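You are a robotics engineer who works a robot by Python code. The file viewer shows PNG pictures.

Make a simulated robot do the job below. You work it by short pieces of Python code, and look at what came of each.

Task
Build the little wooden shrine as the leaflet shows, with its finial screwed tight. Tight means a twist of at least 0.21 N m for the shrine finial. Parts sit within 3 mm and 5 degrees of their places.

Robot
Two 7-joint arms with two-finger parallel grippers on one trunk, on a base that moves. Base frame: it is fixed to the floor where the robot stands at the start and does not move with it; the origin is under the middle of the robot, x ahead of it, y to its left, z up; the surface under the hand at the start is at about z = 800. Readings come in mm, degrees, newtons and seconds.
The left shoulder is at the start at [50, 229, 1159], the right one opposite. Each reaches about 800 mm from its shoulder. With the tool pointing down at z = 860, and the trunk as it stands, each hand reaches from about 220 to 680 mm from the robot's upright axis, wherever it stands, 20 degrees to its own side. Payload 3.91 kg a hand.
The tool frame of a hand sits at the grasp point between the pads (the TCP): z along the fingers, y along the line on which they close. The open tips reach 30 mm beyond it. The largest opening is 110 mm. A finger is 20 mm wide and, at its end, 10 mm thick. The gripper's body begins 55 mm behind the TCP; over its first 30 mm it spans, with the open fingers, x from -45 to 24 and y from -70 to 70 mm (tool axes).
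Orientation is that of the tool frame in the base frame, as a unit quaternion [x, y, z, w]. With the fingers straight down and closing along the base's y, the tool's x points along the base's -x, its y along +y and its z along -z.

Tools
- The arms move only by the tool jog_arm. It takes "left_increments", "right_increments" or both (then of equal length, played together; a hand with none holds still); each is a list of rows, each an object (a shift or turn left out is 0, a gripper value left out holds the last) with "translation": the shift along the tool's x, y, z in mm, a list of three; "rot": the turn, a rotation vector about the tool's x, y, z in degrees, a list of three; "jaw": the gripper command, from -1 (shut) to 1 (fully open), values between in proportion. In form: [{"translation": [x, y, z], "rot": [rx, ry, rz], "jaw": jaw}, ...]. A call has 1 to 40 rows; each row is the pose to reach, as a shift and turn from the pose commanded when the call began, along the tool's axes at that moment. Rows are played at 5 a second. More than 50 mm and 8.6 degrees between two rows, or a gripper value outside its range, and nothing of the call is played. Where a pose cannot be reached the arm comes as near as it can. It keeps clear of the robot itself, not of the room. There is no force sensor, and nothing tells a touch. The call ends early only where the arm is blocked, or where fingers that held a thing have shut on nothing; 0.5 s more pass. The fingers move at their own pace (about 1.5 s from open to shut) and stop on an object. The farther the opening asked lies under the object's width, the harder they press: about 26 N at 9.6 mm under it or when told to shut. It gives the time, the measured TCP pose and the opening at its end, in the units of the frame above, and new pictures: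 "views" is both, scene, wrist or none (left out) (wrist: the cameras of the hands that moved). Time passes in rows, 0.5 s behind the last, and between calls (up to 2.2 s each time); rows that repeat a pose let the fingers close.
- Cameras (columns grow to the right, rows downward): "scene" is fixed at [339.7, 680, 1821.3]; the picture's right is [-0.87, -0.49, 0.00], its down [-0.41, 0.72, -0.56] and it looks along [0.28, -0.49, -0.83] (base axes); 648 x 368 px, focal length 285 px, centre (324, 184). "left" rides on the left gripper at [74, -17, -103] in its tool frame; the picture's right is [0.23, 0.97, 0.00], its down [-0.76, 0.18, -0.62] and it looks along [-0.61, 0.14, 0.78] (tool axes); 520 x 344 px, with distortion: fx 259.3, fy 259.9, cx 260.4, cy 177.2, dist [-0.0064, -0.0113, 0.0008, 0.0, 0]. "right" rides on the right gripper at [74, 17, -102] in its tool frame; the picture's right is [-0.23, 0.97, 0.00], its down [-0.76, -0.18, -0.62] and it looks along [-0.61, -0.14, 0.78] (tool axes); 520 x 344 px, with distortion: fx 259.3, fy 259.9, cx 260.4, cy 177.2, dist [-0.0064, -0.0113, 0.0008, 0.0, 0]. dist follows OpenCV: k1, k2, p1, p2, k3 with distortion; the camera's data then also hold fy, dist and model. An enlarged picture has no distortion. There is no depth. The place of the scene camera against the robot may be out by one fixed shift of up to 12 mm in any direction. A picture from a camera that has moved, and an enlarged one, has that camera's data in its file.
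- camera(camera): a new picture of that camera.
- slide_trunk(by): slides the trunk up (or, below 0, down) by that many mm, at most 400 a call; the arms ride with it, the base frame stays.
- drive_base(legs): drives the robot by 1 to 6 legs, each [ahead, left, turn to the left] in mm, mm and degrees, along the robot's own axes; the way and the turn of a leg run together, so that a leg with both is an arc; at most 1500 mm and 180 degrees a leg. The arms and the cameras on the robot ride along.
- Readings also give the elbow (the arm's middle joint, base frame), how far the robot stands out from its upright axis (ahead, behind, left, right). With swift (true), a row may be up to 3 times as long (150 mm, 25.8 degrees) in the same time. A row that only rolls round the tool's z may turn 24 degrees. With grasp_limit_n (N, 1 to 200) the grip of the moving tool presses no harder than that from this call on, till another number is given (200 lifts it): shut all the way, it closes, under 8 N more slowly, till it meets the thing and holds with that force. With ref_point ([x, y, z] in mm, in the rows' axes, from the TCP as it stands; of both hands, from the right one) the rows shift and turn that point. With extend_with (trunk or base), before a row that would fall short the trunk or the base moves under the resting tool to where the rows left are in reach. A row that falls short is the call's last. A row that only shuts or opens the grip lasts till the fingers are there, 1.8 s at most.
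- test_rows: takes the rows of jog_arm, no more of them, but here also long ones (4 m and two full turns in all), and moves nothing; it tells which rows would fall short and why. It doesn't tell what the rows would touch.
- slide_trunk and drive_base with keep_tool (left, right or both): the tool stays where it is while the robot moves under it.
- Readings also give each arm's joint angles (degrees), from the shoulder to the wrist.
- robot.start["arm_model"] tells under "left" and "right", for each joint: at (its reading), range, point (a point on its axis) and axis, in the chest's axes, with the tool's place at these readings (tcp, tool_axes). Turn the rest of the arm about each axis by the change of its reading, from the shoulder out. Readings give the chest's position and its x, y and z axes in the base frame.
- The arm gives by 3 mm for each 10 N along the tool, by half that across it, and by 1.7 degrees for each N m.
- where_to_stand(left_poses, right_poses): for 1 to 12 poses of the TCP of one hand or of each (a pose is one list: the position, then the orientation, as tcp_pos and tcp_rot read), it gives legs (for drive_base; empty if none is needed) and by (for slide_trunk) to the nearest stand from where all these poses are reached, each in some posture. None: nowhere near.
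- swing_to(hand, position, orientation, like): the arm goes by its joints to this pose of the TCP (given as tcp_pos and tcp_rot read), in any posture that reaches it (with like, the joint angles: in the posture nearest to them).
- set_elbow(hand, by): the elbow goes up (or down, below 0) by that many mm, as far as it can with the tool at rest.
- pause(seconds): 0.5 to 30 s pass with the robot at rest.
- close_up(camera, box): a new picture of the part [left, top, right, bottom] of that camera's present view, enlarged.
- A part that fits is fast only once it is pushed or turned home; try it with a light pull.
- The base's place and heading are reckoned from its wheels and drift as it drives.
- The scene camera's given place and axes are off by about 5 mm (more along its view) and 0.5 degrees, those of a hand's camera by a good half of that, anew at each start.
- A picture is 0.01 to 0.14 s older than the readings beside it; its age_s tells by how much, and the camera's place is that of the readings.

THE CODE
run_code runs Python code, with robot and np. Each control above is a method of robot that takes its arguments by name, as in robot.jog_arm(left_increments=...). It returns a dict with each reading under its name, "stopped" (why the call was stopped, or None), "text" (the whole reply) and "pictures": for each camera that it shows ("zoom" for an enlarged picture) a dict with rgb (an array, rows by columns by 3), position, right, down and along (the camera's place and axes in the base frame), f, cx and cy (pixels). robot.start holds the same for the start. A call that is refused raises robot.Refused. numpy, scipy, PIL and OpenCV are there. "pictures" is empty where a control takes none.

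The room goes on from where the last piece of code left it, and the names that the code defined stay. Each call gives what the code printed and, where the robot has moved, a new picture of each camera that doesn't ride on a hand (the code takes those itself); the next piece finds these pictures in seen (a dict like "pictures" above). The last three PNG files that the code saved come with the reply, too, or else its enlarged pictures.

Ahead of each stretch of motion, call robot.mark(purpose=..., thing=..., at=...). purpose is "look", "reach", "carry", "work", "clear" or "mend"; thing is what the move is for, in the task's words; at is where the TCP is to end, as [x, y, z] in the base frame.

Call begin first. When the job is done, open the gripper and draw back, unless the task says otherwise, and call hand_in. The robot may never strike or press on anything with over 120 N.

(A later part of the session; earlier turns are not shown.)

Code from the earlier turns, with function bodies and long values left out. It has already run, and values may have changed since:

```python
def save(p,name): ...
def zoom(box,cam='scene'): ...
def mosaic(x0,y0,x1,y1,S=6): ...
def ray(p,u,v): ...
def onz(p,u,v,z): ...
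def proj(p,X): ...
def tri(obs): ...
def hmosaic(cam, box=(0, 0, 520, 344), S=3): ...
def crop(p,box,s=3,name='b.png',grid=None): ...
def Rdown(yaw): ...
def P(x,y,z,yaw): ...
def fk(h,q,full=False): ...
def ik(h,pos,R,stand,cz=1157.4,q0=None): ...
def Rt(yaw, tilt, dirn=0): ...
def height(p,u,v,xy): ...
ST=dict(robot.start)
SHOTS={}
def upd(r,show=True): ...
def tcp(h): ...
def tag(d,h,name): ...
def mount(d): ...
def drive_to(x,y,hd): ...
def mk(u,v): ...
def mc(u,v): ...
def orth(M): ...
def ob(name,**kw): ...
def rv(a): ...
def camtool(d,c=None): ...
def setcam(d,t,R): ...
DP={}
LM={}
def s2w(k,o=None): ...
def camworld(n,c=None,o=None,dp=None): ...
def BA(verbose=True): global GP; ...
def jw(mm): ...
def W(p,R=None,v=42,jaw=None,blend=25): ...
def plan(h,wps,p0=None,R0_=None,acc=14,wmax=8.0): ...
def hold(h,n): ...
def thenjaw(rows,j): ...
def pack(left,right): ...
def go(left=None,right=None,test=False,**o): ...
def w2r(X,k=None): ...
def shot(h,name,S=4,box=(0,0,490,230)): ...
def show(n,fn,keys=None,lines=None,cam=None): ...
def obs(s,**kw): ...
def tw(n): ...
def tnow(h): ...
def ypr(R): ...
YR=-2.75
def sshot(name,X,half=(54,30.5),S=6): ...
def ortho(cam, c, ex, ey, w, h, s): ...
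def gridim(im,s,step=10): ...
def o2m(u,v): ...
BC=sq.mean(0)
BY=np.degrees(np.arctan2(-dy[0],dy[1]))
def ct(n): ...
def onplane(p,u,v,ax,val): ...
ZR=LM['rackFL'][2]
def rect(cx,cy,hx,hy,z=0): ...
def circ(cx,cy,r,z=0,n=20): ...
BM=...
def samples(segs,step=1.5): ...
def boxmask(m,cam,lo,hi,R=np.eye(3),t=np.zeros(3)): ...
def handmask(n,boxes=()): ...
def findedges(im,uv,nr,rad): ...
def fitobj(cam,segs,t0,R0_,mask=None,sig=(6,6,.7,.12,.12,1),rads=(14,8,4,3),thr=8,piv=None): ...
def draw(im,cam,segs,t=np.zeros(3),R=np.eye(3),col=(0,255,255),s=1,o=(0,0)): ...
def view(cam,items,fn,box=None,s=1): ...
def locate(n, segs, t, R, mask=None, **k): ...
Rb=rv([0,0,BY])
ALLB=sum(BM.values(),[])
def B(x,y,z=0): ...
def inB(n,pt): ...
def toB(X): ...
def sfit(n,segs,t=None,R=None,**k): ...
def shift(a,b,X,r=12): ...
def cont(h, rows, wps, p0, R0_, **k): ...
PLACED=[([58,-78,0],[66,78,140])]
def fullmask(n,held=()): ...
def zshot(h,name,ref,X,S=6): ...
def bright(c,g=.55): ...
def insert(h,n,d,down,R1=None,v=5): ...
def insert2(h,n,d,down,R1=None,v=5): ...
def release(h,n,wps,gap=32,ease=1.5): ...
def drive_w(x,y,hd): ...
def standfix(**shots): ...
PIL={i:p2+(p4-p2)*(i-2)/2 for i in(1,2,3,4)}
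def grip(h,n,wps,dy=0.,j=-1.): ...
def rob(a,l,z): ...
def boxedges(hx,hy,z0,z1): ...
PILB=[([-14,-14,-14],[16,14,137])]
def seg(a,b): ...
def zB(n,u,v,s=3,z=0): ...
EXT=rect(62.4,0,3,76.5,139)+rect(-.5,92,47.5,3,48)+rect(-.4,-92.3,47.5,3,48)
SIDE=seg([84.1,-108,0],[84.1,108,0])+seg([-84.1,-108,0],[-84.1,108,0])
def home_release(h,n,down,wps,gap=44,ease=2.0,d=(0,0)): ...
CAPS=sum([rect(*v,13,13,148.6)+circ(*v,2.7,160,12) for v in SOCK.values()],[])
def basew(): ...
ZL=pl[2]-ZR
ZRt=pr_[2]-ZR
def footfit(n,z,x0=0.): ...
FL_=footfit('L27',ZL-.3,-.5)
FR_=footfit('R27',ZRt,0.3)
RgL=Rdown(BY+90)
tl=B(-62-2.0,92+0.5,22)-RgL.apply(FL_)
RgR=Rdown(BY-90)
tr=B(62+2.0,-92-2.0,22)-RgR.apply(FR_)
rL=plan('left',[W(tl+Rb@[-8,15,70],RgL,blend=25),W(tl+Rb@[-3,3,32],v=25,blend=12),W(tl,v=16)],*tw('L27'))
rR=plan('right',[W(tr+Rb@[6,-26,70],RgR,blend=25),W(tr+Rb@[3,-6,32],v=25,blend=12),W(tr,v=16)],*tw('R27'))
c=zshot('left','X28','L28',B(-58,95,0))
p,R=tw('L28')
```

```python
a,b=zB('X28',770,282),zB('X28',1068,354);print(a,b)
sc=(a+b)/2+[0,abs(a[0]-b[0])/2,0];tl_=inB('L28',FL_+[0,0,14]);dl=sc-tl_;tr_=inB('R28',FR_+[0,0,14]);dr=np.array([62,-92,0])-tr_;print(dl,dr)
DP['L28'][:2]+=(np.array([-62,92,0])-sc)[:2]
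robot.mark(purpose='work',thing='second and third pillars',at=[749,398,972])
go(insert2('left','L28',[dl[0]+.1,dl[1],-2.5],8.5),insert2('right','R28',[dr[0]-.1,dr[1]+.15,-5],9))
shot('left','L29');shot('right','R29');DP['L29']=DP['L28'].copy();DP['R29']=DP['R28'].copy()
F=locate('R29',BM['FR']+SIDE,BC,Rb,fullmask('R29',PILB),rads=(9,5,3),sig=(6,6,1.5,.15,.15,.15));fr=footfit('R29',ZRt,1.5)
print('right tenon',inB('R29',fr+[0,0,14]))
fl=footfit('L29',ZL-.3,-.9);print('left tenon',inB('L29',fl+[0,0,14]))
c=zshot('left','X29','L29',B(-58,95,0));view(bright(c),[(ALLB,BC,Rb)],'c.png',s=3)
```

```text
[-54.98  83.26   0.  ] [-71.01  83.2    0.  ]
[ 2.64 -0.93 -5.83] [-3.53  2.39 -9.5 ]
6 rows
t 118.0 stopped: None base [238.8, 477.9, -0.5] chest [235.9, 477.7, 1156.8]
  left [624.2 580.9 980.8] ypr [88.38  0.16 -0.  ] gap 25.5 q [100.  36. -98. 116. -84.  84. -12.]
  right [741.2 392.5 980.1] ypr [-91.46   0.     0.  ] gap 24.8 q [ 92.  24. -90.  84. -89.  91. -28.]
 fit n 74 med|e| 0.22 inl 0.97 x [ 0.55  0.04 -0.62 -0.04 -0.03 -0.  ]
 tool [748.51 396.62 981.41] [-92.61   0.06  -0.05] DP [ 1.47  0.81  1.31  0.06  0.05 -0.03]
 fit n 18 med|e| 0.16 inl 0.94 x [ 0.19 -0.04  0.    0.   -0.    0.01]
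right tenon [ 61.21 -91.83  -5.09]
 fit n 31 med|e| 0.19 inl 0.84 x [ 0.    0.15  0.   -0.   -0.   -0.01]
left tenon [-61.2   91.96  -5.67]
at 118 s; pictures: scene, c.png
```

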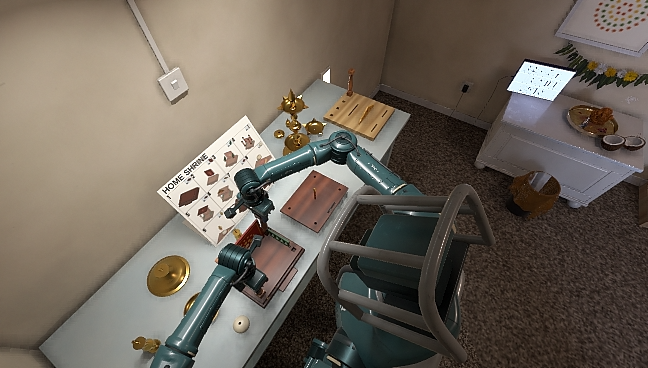

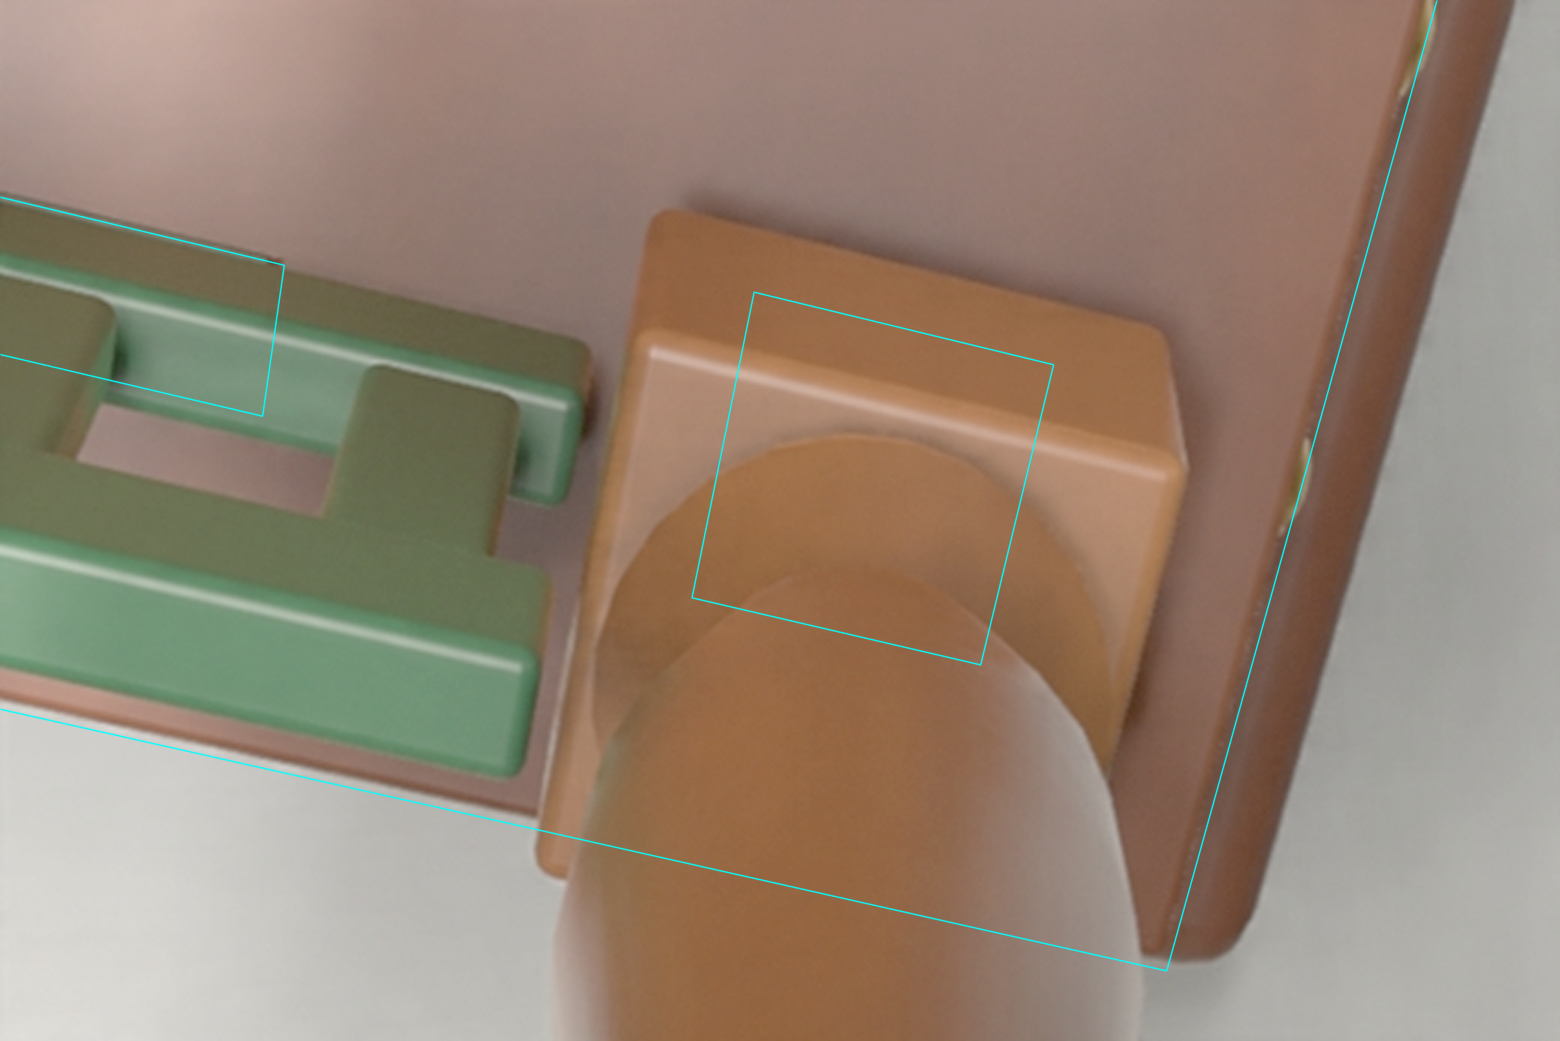

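```python
pl,_=tw('L29');pr_,_=tw('R29')
robot.mark(purpose='clear',thing='second and third pillars (pressed home, then let go)',at=[627,330,1060])
go(home_release('left','L29',12.3,[W(pl+[0,0,78],v=35,blend=15),W(rob(385,150,1062),YR+90,jaw=jw(36))]),home_release('right','R29',12.5,[W(pr_+[0,0,78],v=35,blend=18),W(rob(385,-150,1060),YR-90,jaw=jw(50))],d=(.45,0)))
PLACED+=[([48,-106,0],[76,-78,161]),([-76,78,0],[-48,106,161])]
robot.mark(purpose='reach',thing='fourth pillar and crest',at=[843,-483,961])
drive_w(243,-305,-2.6)
c=sshot('S30',B(0,0,80),(54,60));view(c,[(EXT+CAPS,BC,Rb)],'c.png',s=2)
shot('left','L30');show('L30','a.png');shot('right','R30');show('R30','b.png')
```

```text
15 rows
t 121.6 stopped: None base [238.8, 478.0, -0.5] chest [237.9, 477.4, 1158.4]
  left [ 624.6  623.1 1062.8] ypr [88.54  0.08  0.08] gap 36.4 q [108.  43. -93. 116. -74.  93. -19.]
  right [ 620.9  323.5 1058.6] ypr [-91.46  -0.16   0.33] gap 49.8 q [ 99.  44. -83. 116. -78.  99. -15.]
t 129.0 stopped: None base [245.1, -317.9, -1.1] chest [245.8, -317.9, 1158.5]
  left [ 634.9 -178.9 1063.3] ypr [87.73  0.17  0.16] gap 36.4 q [108.  43. -93. 116. -74.  93. -19.]
  right [ 629.  -476.2 1058.3] ypr [-92.27  -0.16   0.17] gap 49.8 q [ 99.  44. -84. 116. -78.  99. -15.]
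at 129 s; pictures: scene, c.png, a.png, b.png
```

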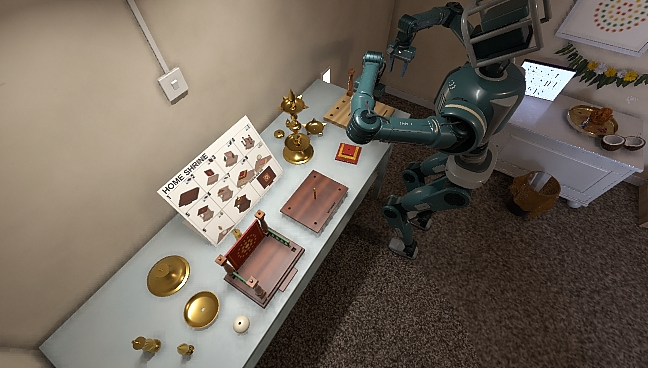

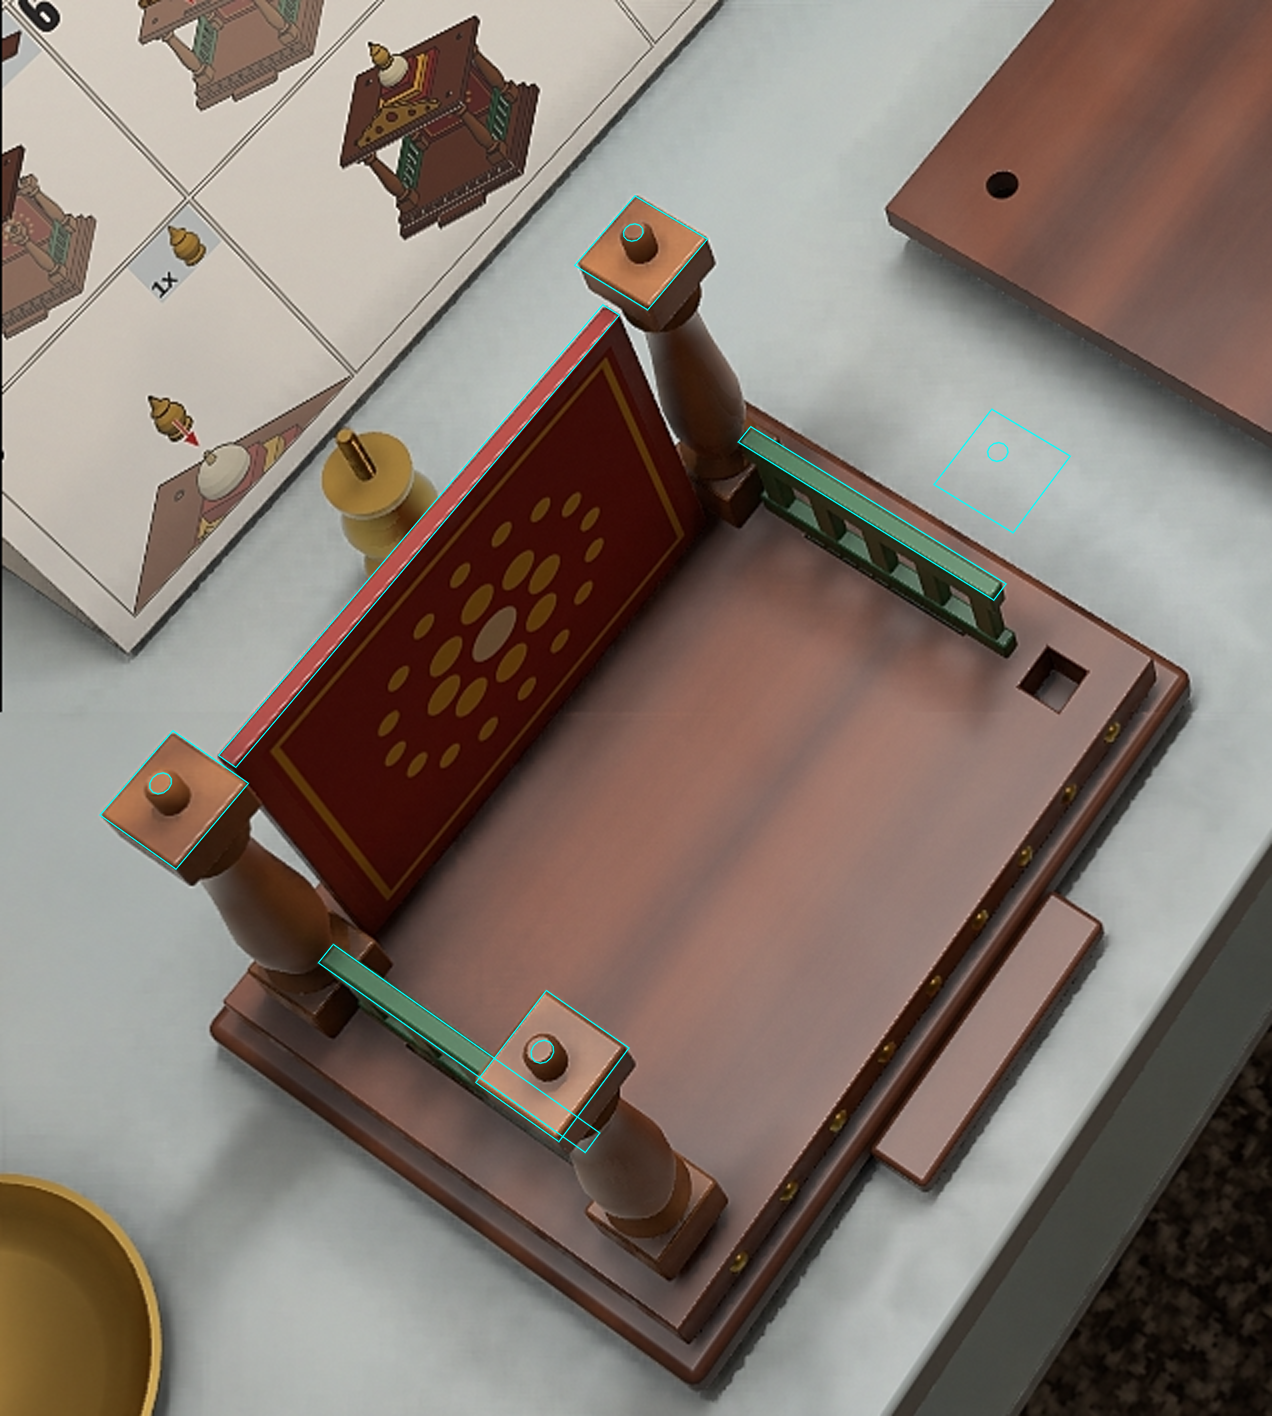

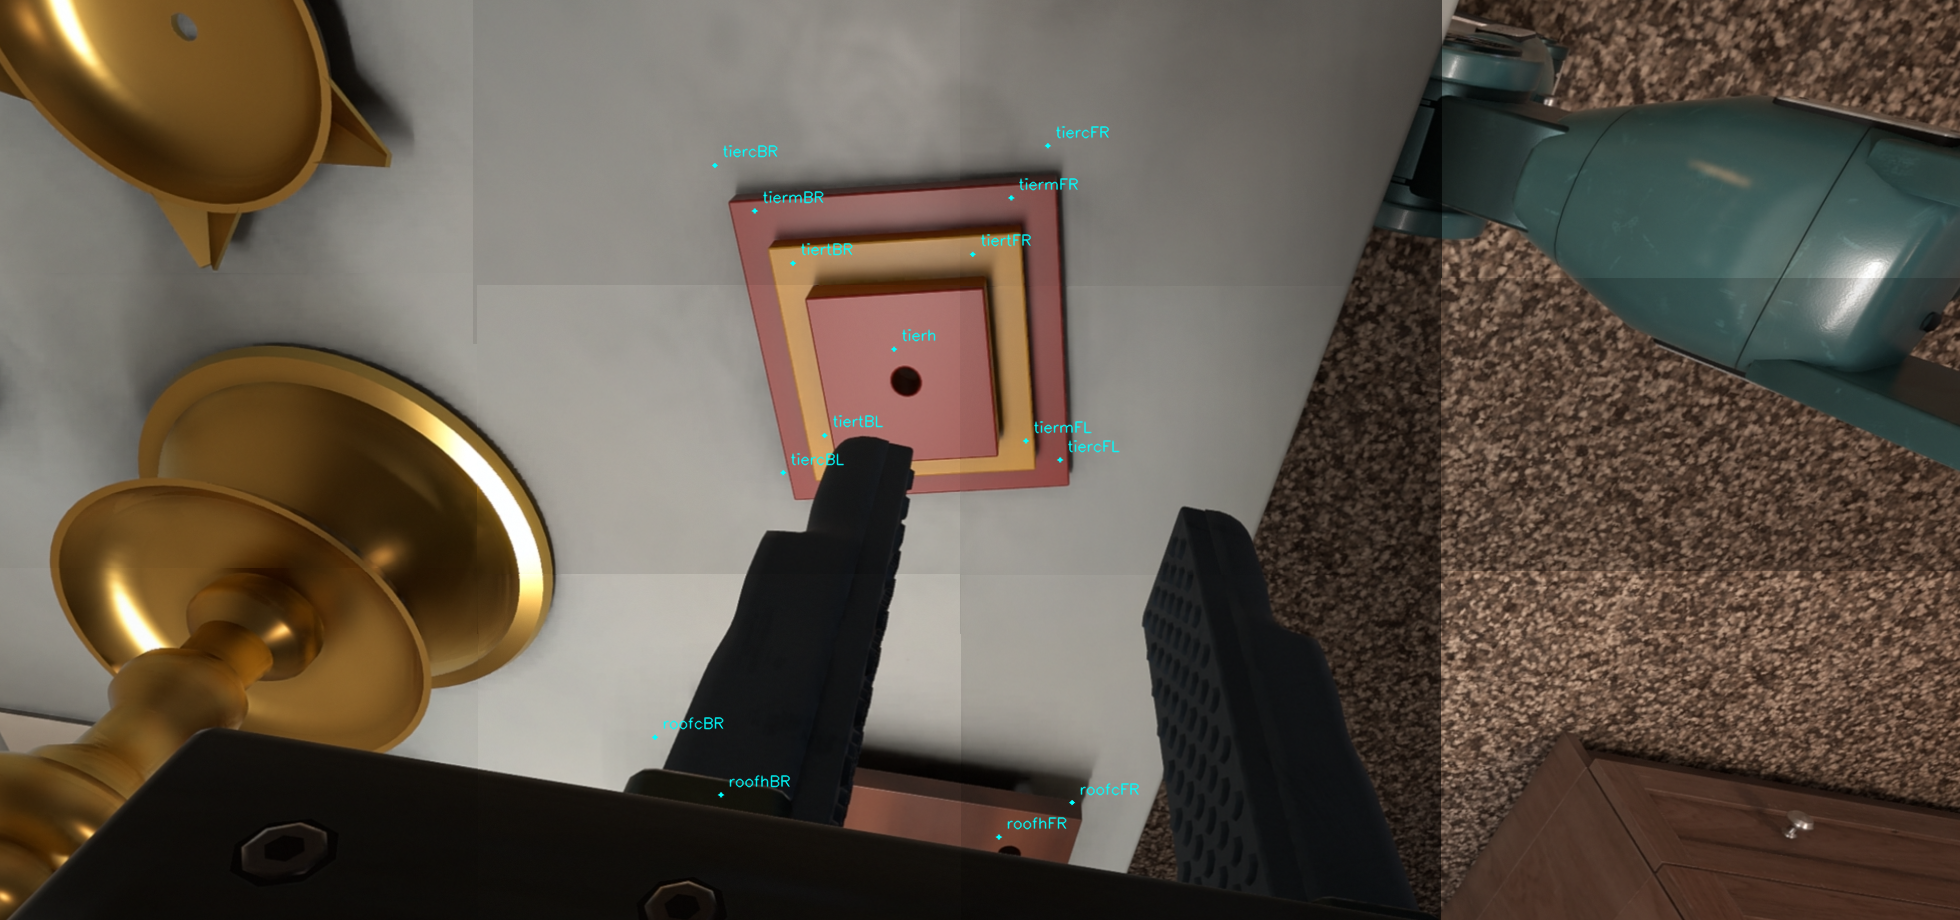

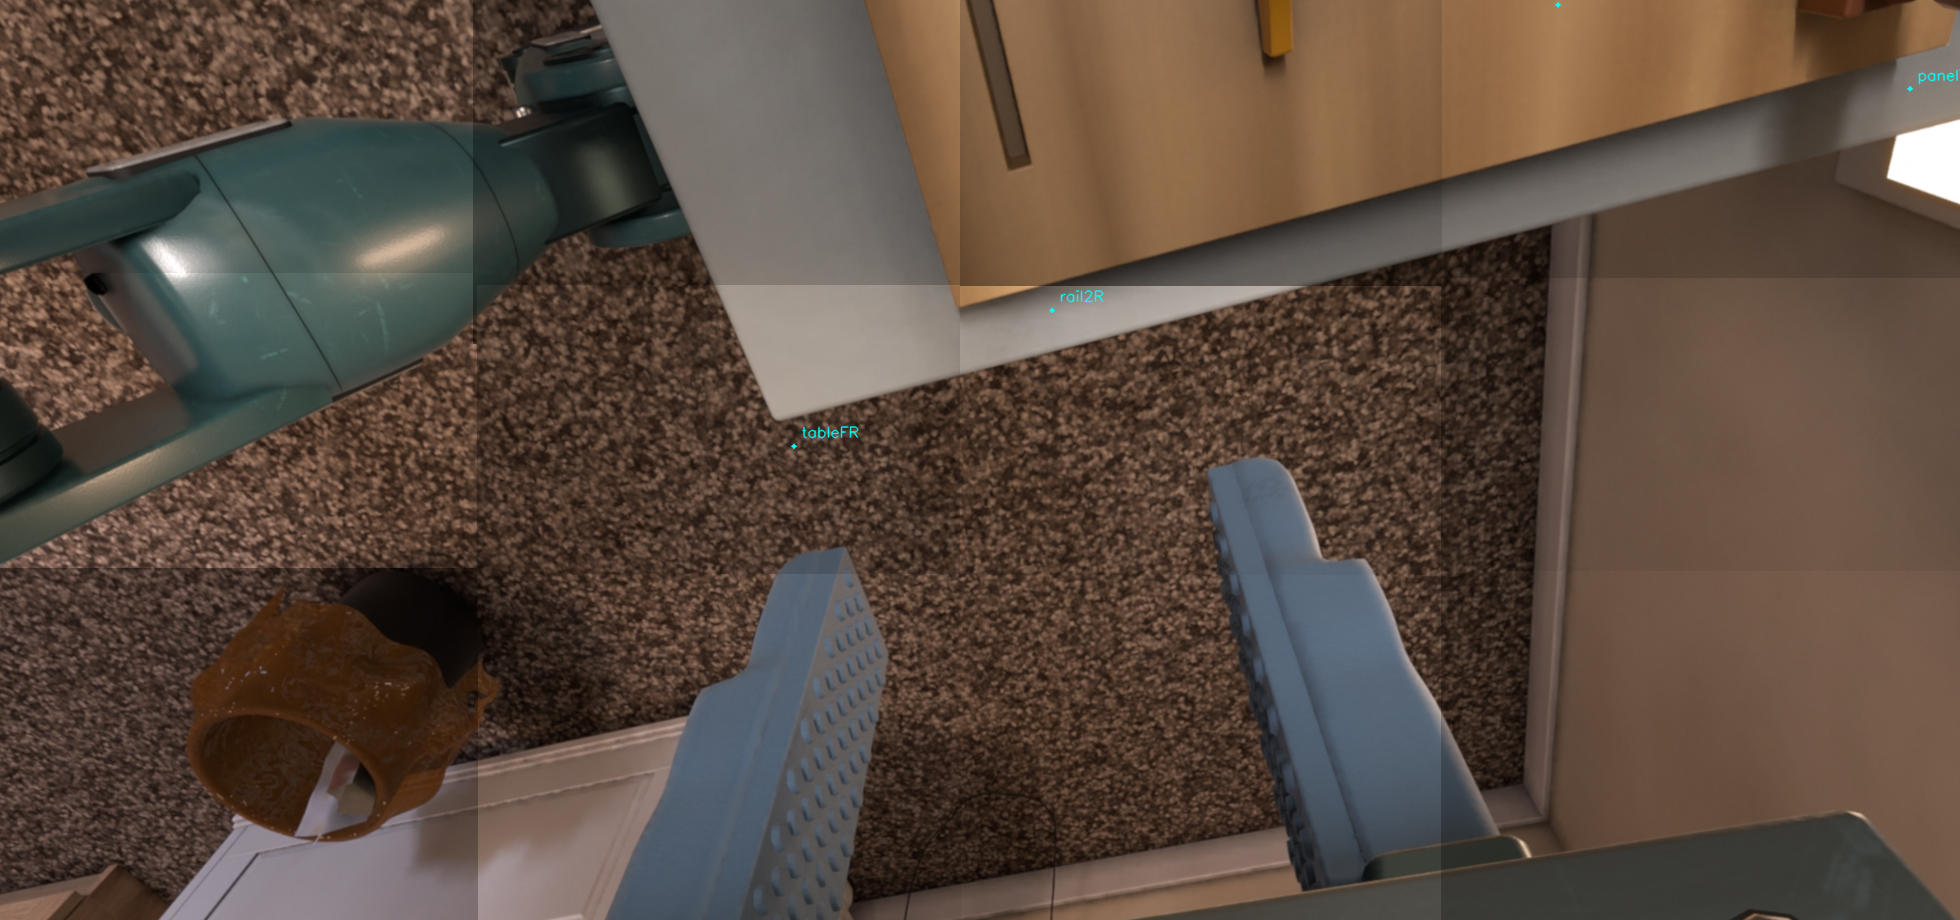

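```python
standfix(L30=dict(dishh=(184,27),tierh=(906,381),tiercFR=(1056,183),tiercFL=(1069,485),tiercBR=(729,203),tiercBL=(794,499),tiertFR=(983,289),tiertBR=(806,298),tiermFL=(1035,468),tiermBR=(769,247),roofcFR=(1082,820)),R30=dict(tableFR=(776,420)))
print(basew());cr=LM['cresttop'];print(cr)
rL=plan('left',[W([cr[0],cr[1],955],YR+90,blend=25),W([cr[0],cr[1],863],v=25,jaw=jw(30))],*tw('L30'))
rR=plan('right',[W(np.r_[PIL[4][:2],1045],YR-90,blend=22),W(np.r_[PIL[4][:2],961],v=25,jaw=jw(44))],*tw('R30'))
rL=hold('left',2)+rL
go(rL,rR,test=True)
robot.mark(purpose='reach',thing='fourth pillar and crest',at=[843,-483,961])
go(rL,rR)
shot('left','L31');show('L31','a.png');shot('right','R31');show('R31','b.png')
```

```text
L30 rms 0.72 dp [ 0.07  0.64 -0.49  0.01  0.02 -0.02] []
R30 rms 0.45 dp [-0.06 -0.66  0.23 -0.06  0.01  0.02] []
SOFF [-4.46  5.25 -1.48]
[ 240.65 -312.5    -2.58]
[ 697.7  -383.45  876.93]
14 rows: every row is in reach
14 rows
t 132.1 stopped: None base [245.1, -317.9, -1.1] chest [244.9, -317.8, 1157.5]
  left [ 704.7 -376.8  862.4] ypr [88.87  0.08  0.08] gap 30.4 q [  86.    2. -105.   75.  -90.   75.  -16.]
  right [ 854.1 -473.   959.7] ypr [-91.3   -0.    -0.16] gap 43.8 q [ 89.  16. -89.  51. -91.  90. -55.]
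at 132 s; pictures: scene, a.png, b.png
```

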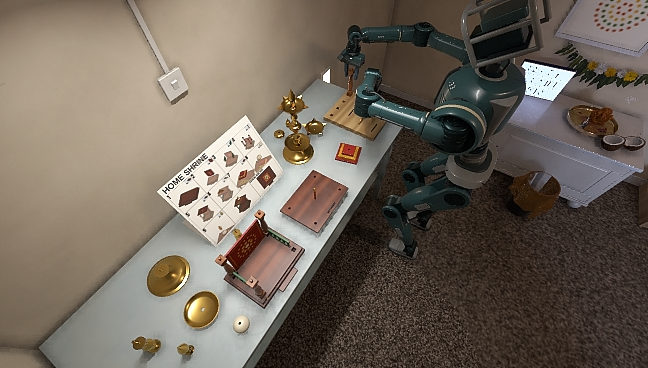

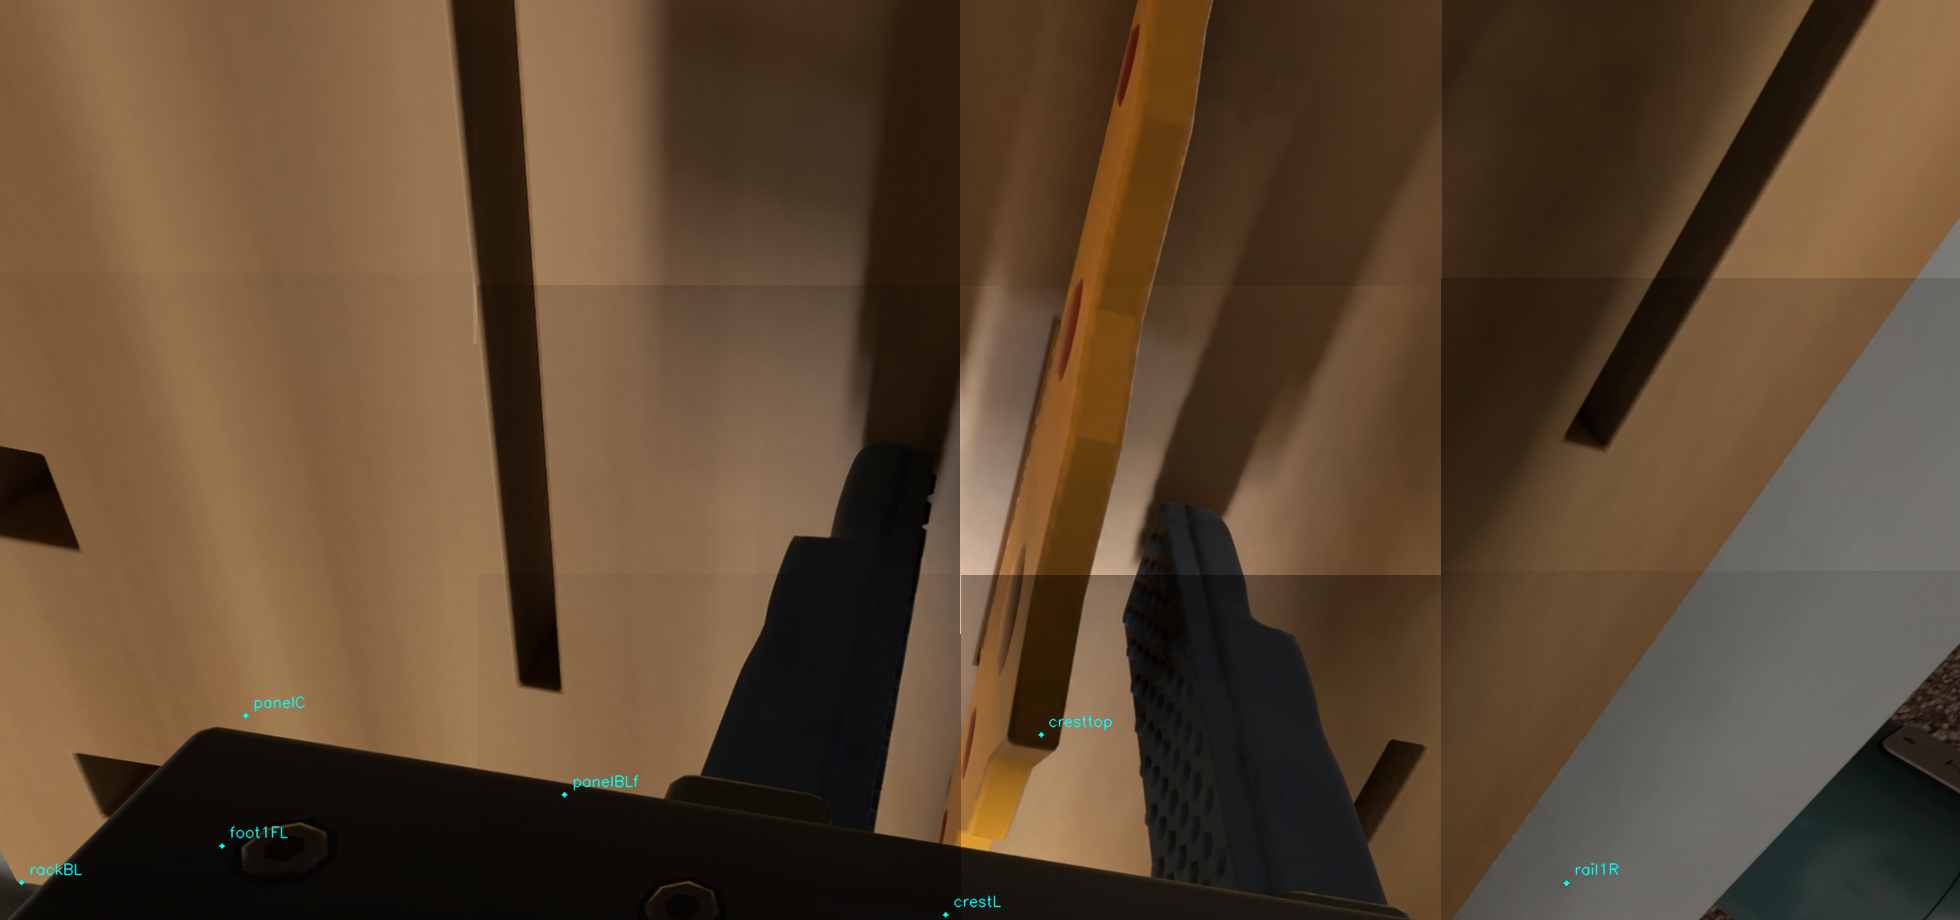

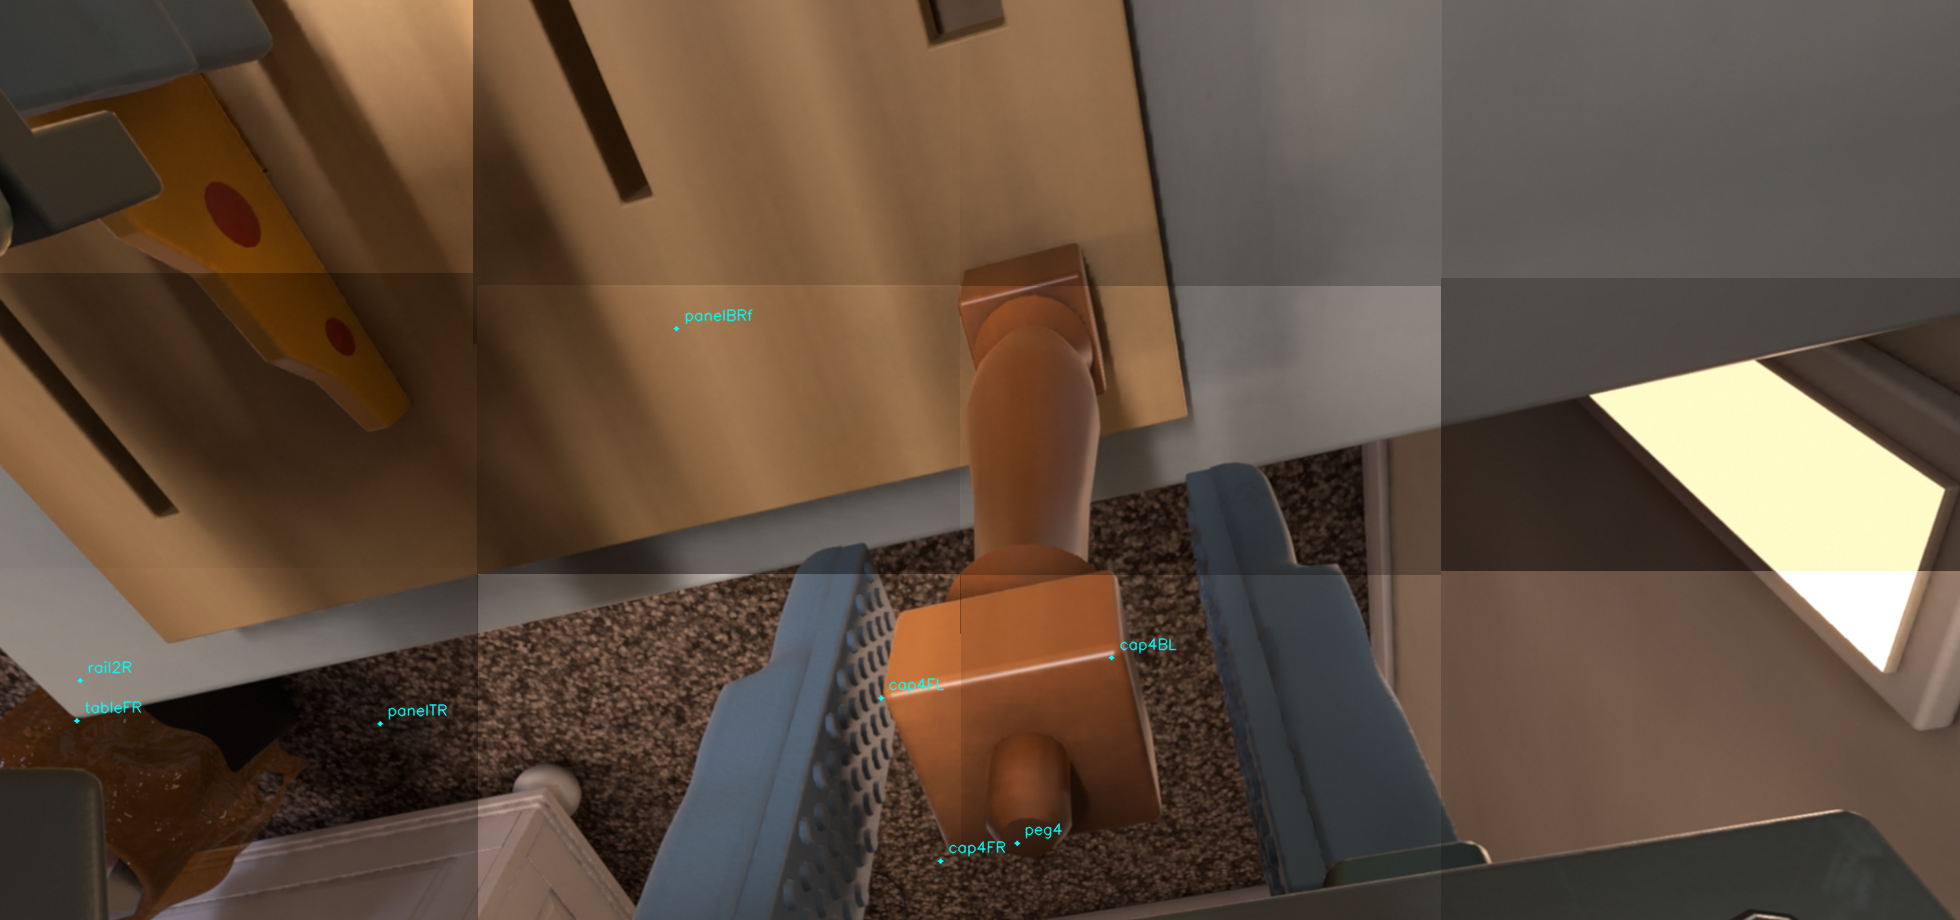

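```python
pl,_=tw('L31');pr_,_=tw('R31');ZC=pl[2]-ZR+.3;ZRt=pr_[2]-ZR+.3
print(ZC,[onz(ct('L31'),*uv,ZC) for uv in[(1054,314),(972,665)]],onz(ct('L31'),1032,745,ZC-53),onz(ct('R31'),1029,838,ZRt-160))
rL=grip('left','L31',[W(pl+[0,0,18],v=14,blend=0),W(pl+[0,0,65],blend=25),W(rob(335,295,1090))],-.4)
rR=hold('right',3)+grip('right','R31',[W(pr_+[0,0,24],v=14,blend=0),W(pr_+[0,0,90],blend=30),W(rob(385,-160,1110))])
robot.mark(purpose='carry',thing='fourth pillar and crest',at=[625,404,972])
go(rL,rR)
if 21<ST['right_finger_gap']<28 and 3<ST['left_finger_gap']<7:
    drive_w(252,440,-2.6)
shot('left','L32');show('L32','a.png');shot('right','R32');show('R32','b.png')
```

```text
38.711397123662934 [array([28.86, -3.95, 38.71]), array([-30.53,  -3.88,  38.71])] [ -1.67   0.3  -14.29] [  0.23  -0.97 -23.99]
18 rows
t 136.6 stopped: None base [245.1, -317.9, -1.1] chest [245.1, -318.3, 1158.1]
  left [ 586.9  -30.  1090.6] ypr [88.87  0.16 -0.  ] gap 5.1 q [113.  73. -90. 125. -71. 104. -36.]
  right [ 625.5 -484.6 1109.9] ypr [-91.3   -0.    -0.16] gap 24.9 q [104.  44. -79. 113. -72. 104. -17.]
t 143.7 stopped: None base [237.6, 433.0, -1.1] chest [237.1, 432.1, 1158.4]
  left [ 577.5  721.6 1091.4] ypr [88.95  0.    0.  ] gap 5.1 q [113.  73. -90. 125. -71. 104. -36.]
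  right [ 616.4  265.6 1110. ] ypr [-91.13  -0.    -0.16] gap 24.9 q [104.  44. -79. 113. -72. 104. -17.]
at 144 s; pictures: scene, a.png, b.png
```

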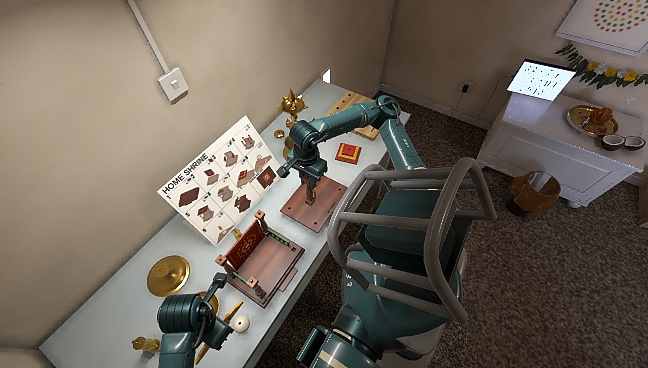

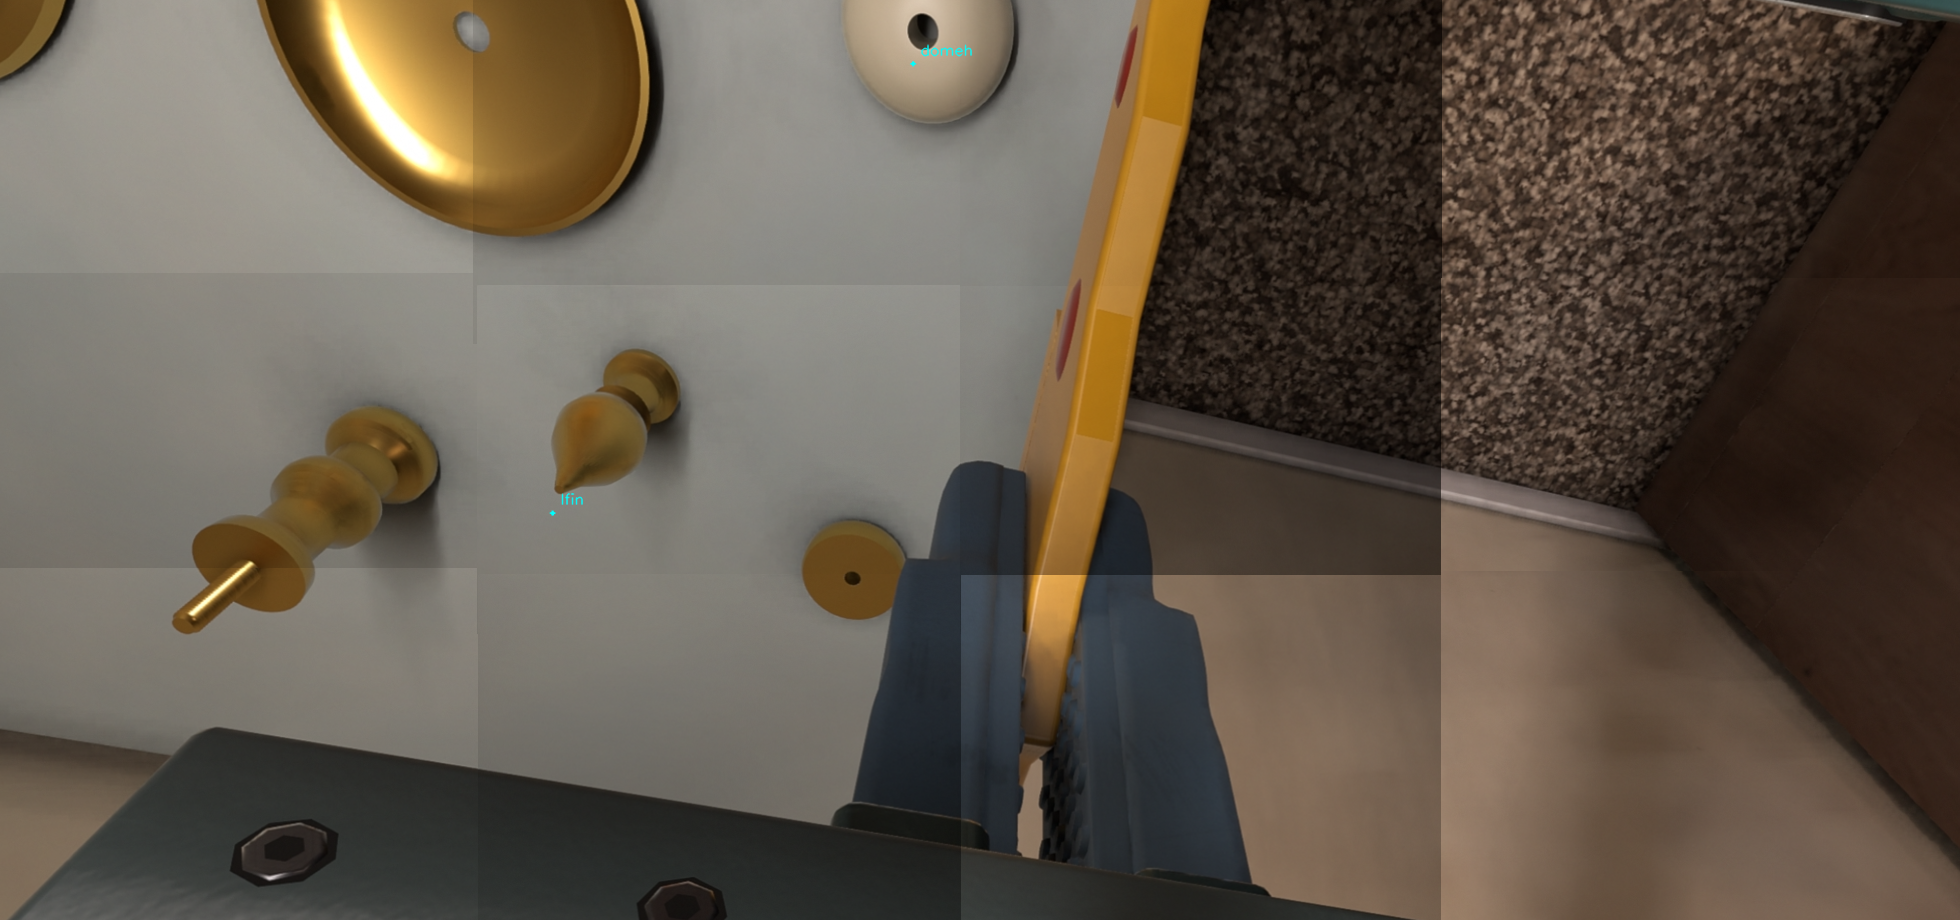

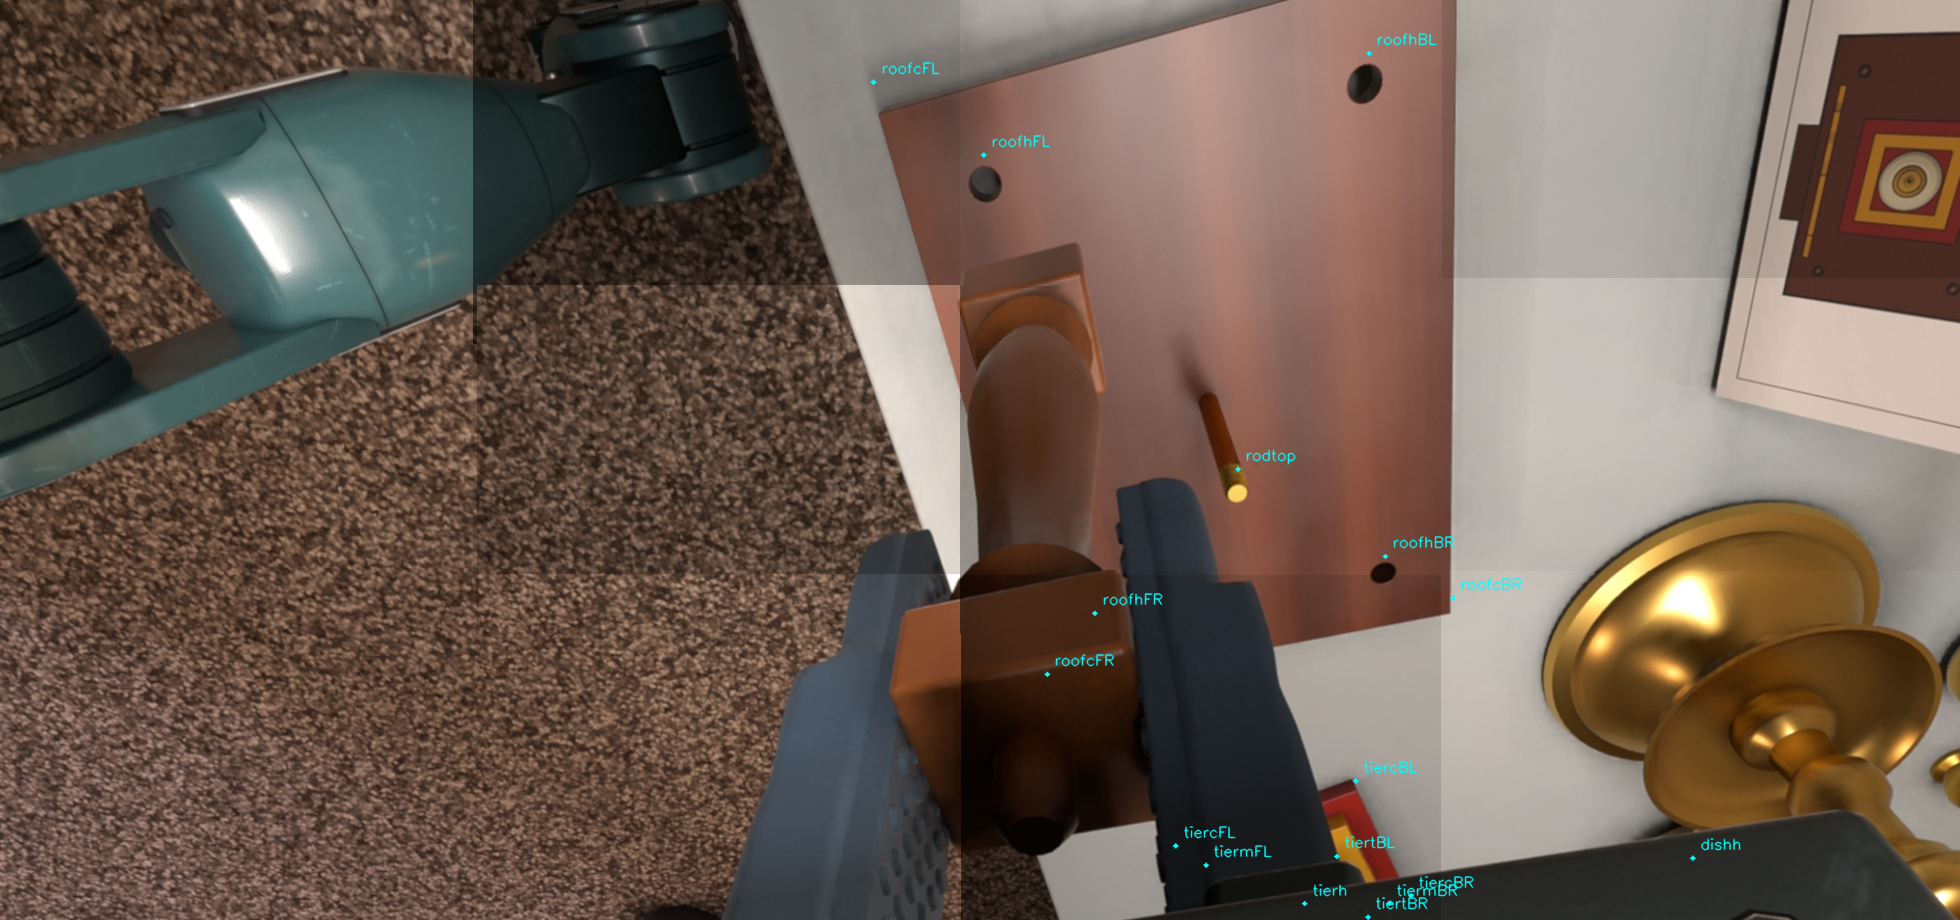

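```python
standfix(R32=dict(roofhBL=(1364.5,84),roofhFL=(985,184),roofhBR=(1383,573),roofcBR=(1450,614),roofcFL=(879,114),rodtop=(1237,493),tiercBL=(1357,792)),L32=dict(domeh=(923,31.5),lfin=(559,491)))
print(basew());FR_=footfit('R32',ZRt,0.8);print(FR_)
RgR=Rdown(BY-90);tr=B(-62-2.0,-92-1.5,22)-RgR.apply(FR_)
robot.mark(purpose='carry',thing='fourth pillar',at=[float(x) for x in tr+[2,1.5,-22]])
go(None,plan('right',[W(tr+Rb@[-8,-15,70],RgR,blend=25),W(tr+Rb@[-3,-3,32],v=25,blend=12),W(tr,v=16)],*tw('R32')))
shot('right','R33');DP['R33']=np.zeros(6);view(camworld('R33'),[(ALLB,BC,Rb),(EXT+CAPS,BC,Rb)],'a.png')
FR_=footfit('R33',ZRt,FR_[0]);print(FR_,inB('R33',FR_+[0,0,14]))
c=zshot('right','X33','R33',B(-58,-95,0));view(bright(c),[],'b.png',s=3)
```

```text
R32 rms 0.74 dp [ 0.23 -0.02  0.1   0.02 -0.01 -0.02] []
L32 rms 0.45 dp [-0.23  0.04  0.11  0.01  0.02 -0.02] []
SOFF [16.97 14.94 -1.64]
[254.52 447.92  -2.74]
 fit n 31 med|e| 0.34 inl 0.84 x [ 0.84 -0.83  0.    0.   -0.    0.  ]
[  1.64  -0.83 136.01]
9 rows
t 145.8 stopped: None base [237.6, 433.1, -1.1] chest [237.4, 432.3, 1158.7]
  left [ 577.8  721.9 1091.2] ypr [88.95  0.08 -0.08] gap 5.1 q [113.  73. -90. 125. -71. 104. -36.]
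  right [609.7 396.4 994. ] ypr [-91.13  -0.    -0.16] gap 24.9 q [ 96.  22. -92. 110. -84.  88.  -2.]
 fit n 31 med|e| 0.1 inl 0.97 x [ 0.05 -0.47  0.    0.   -0.   -0.03]
[  1.69  -0.47 136.01] [-62.64 -93.59   8.  ]
at 146 s; pictures: scene, a.png, b.png
```

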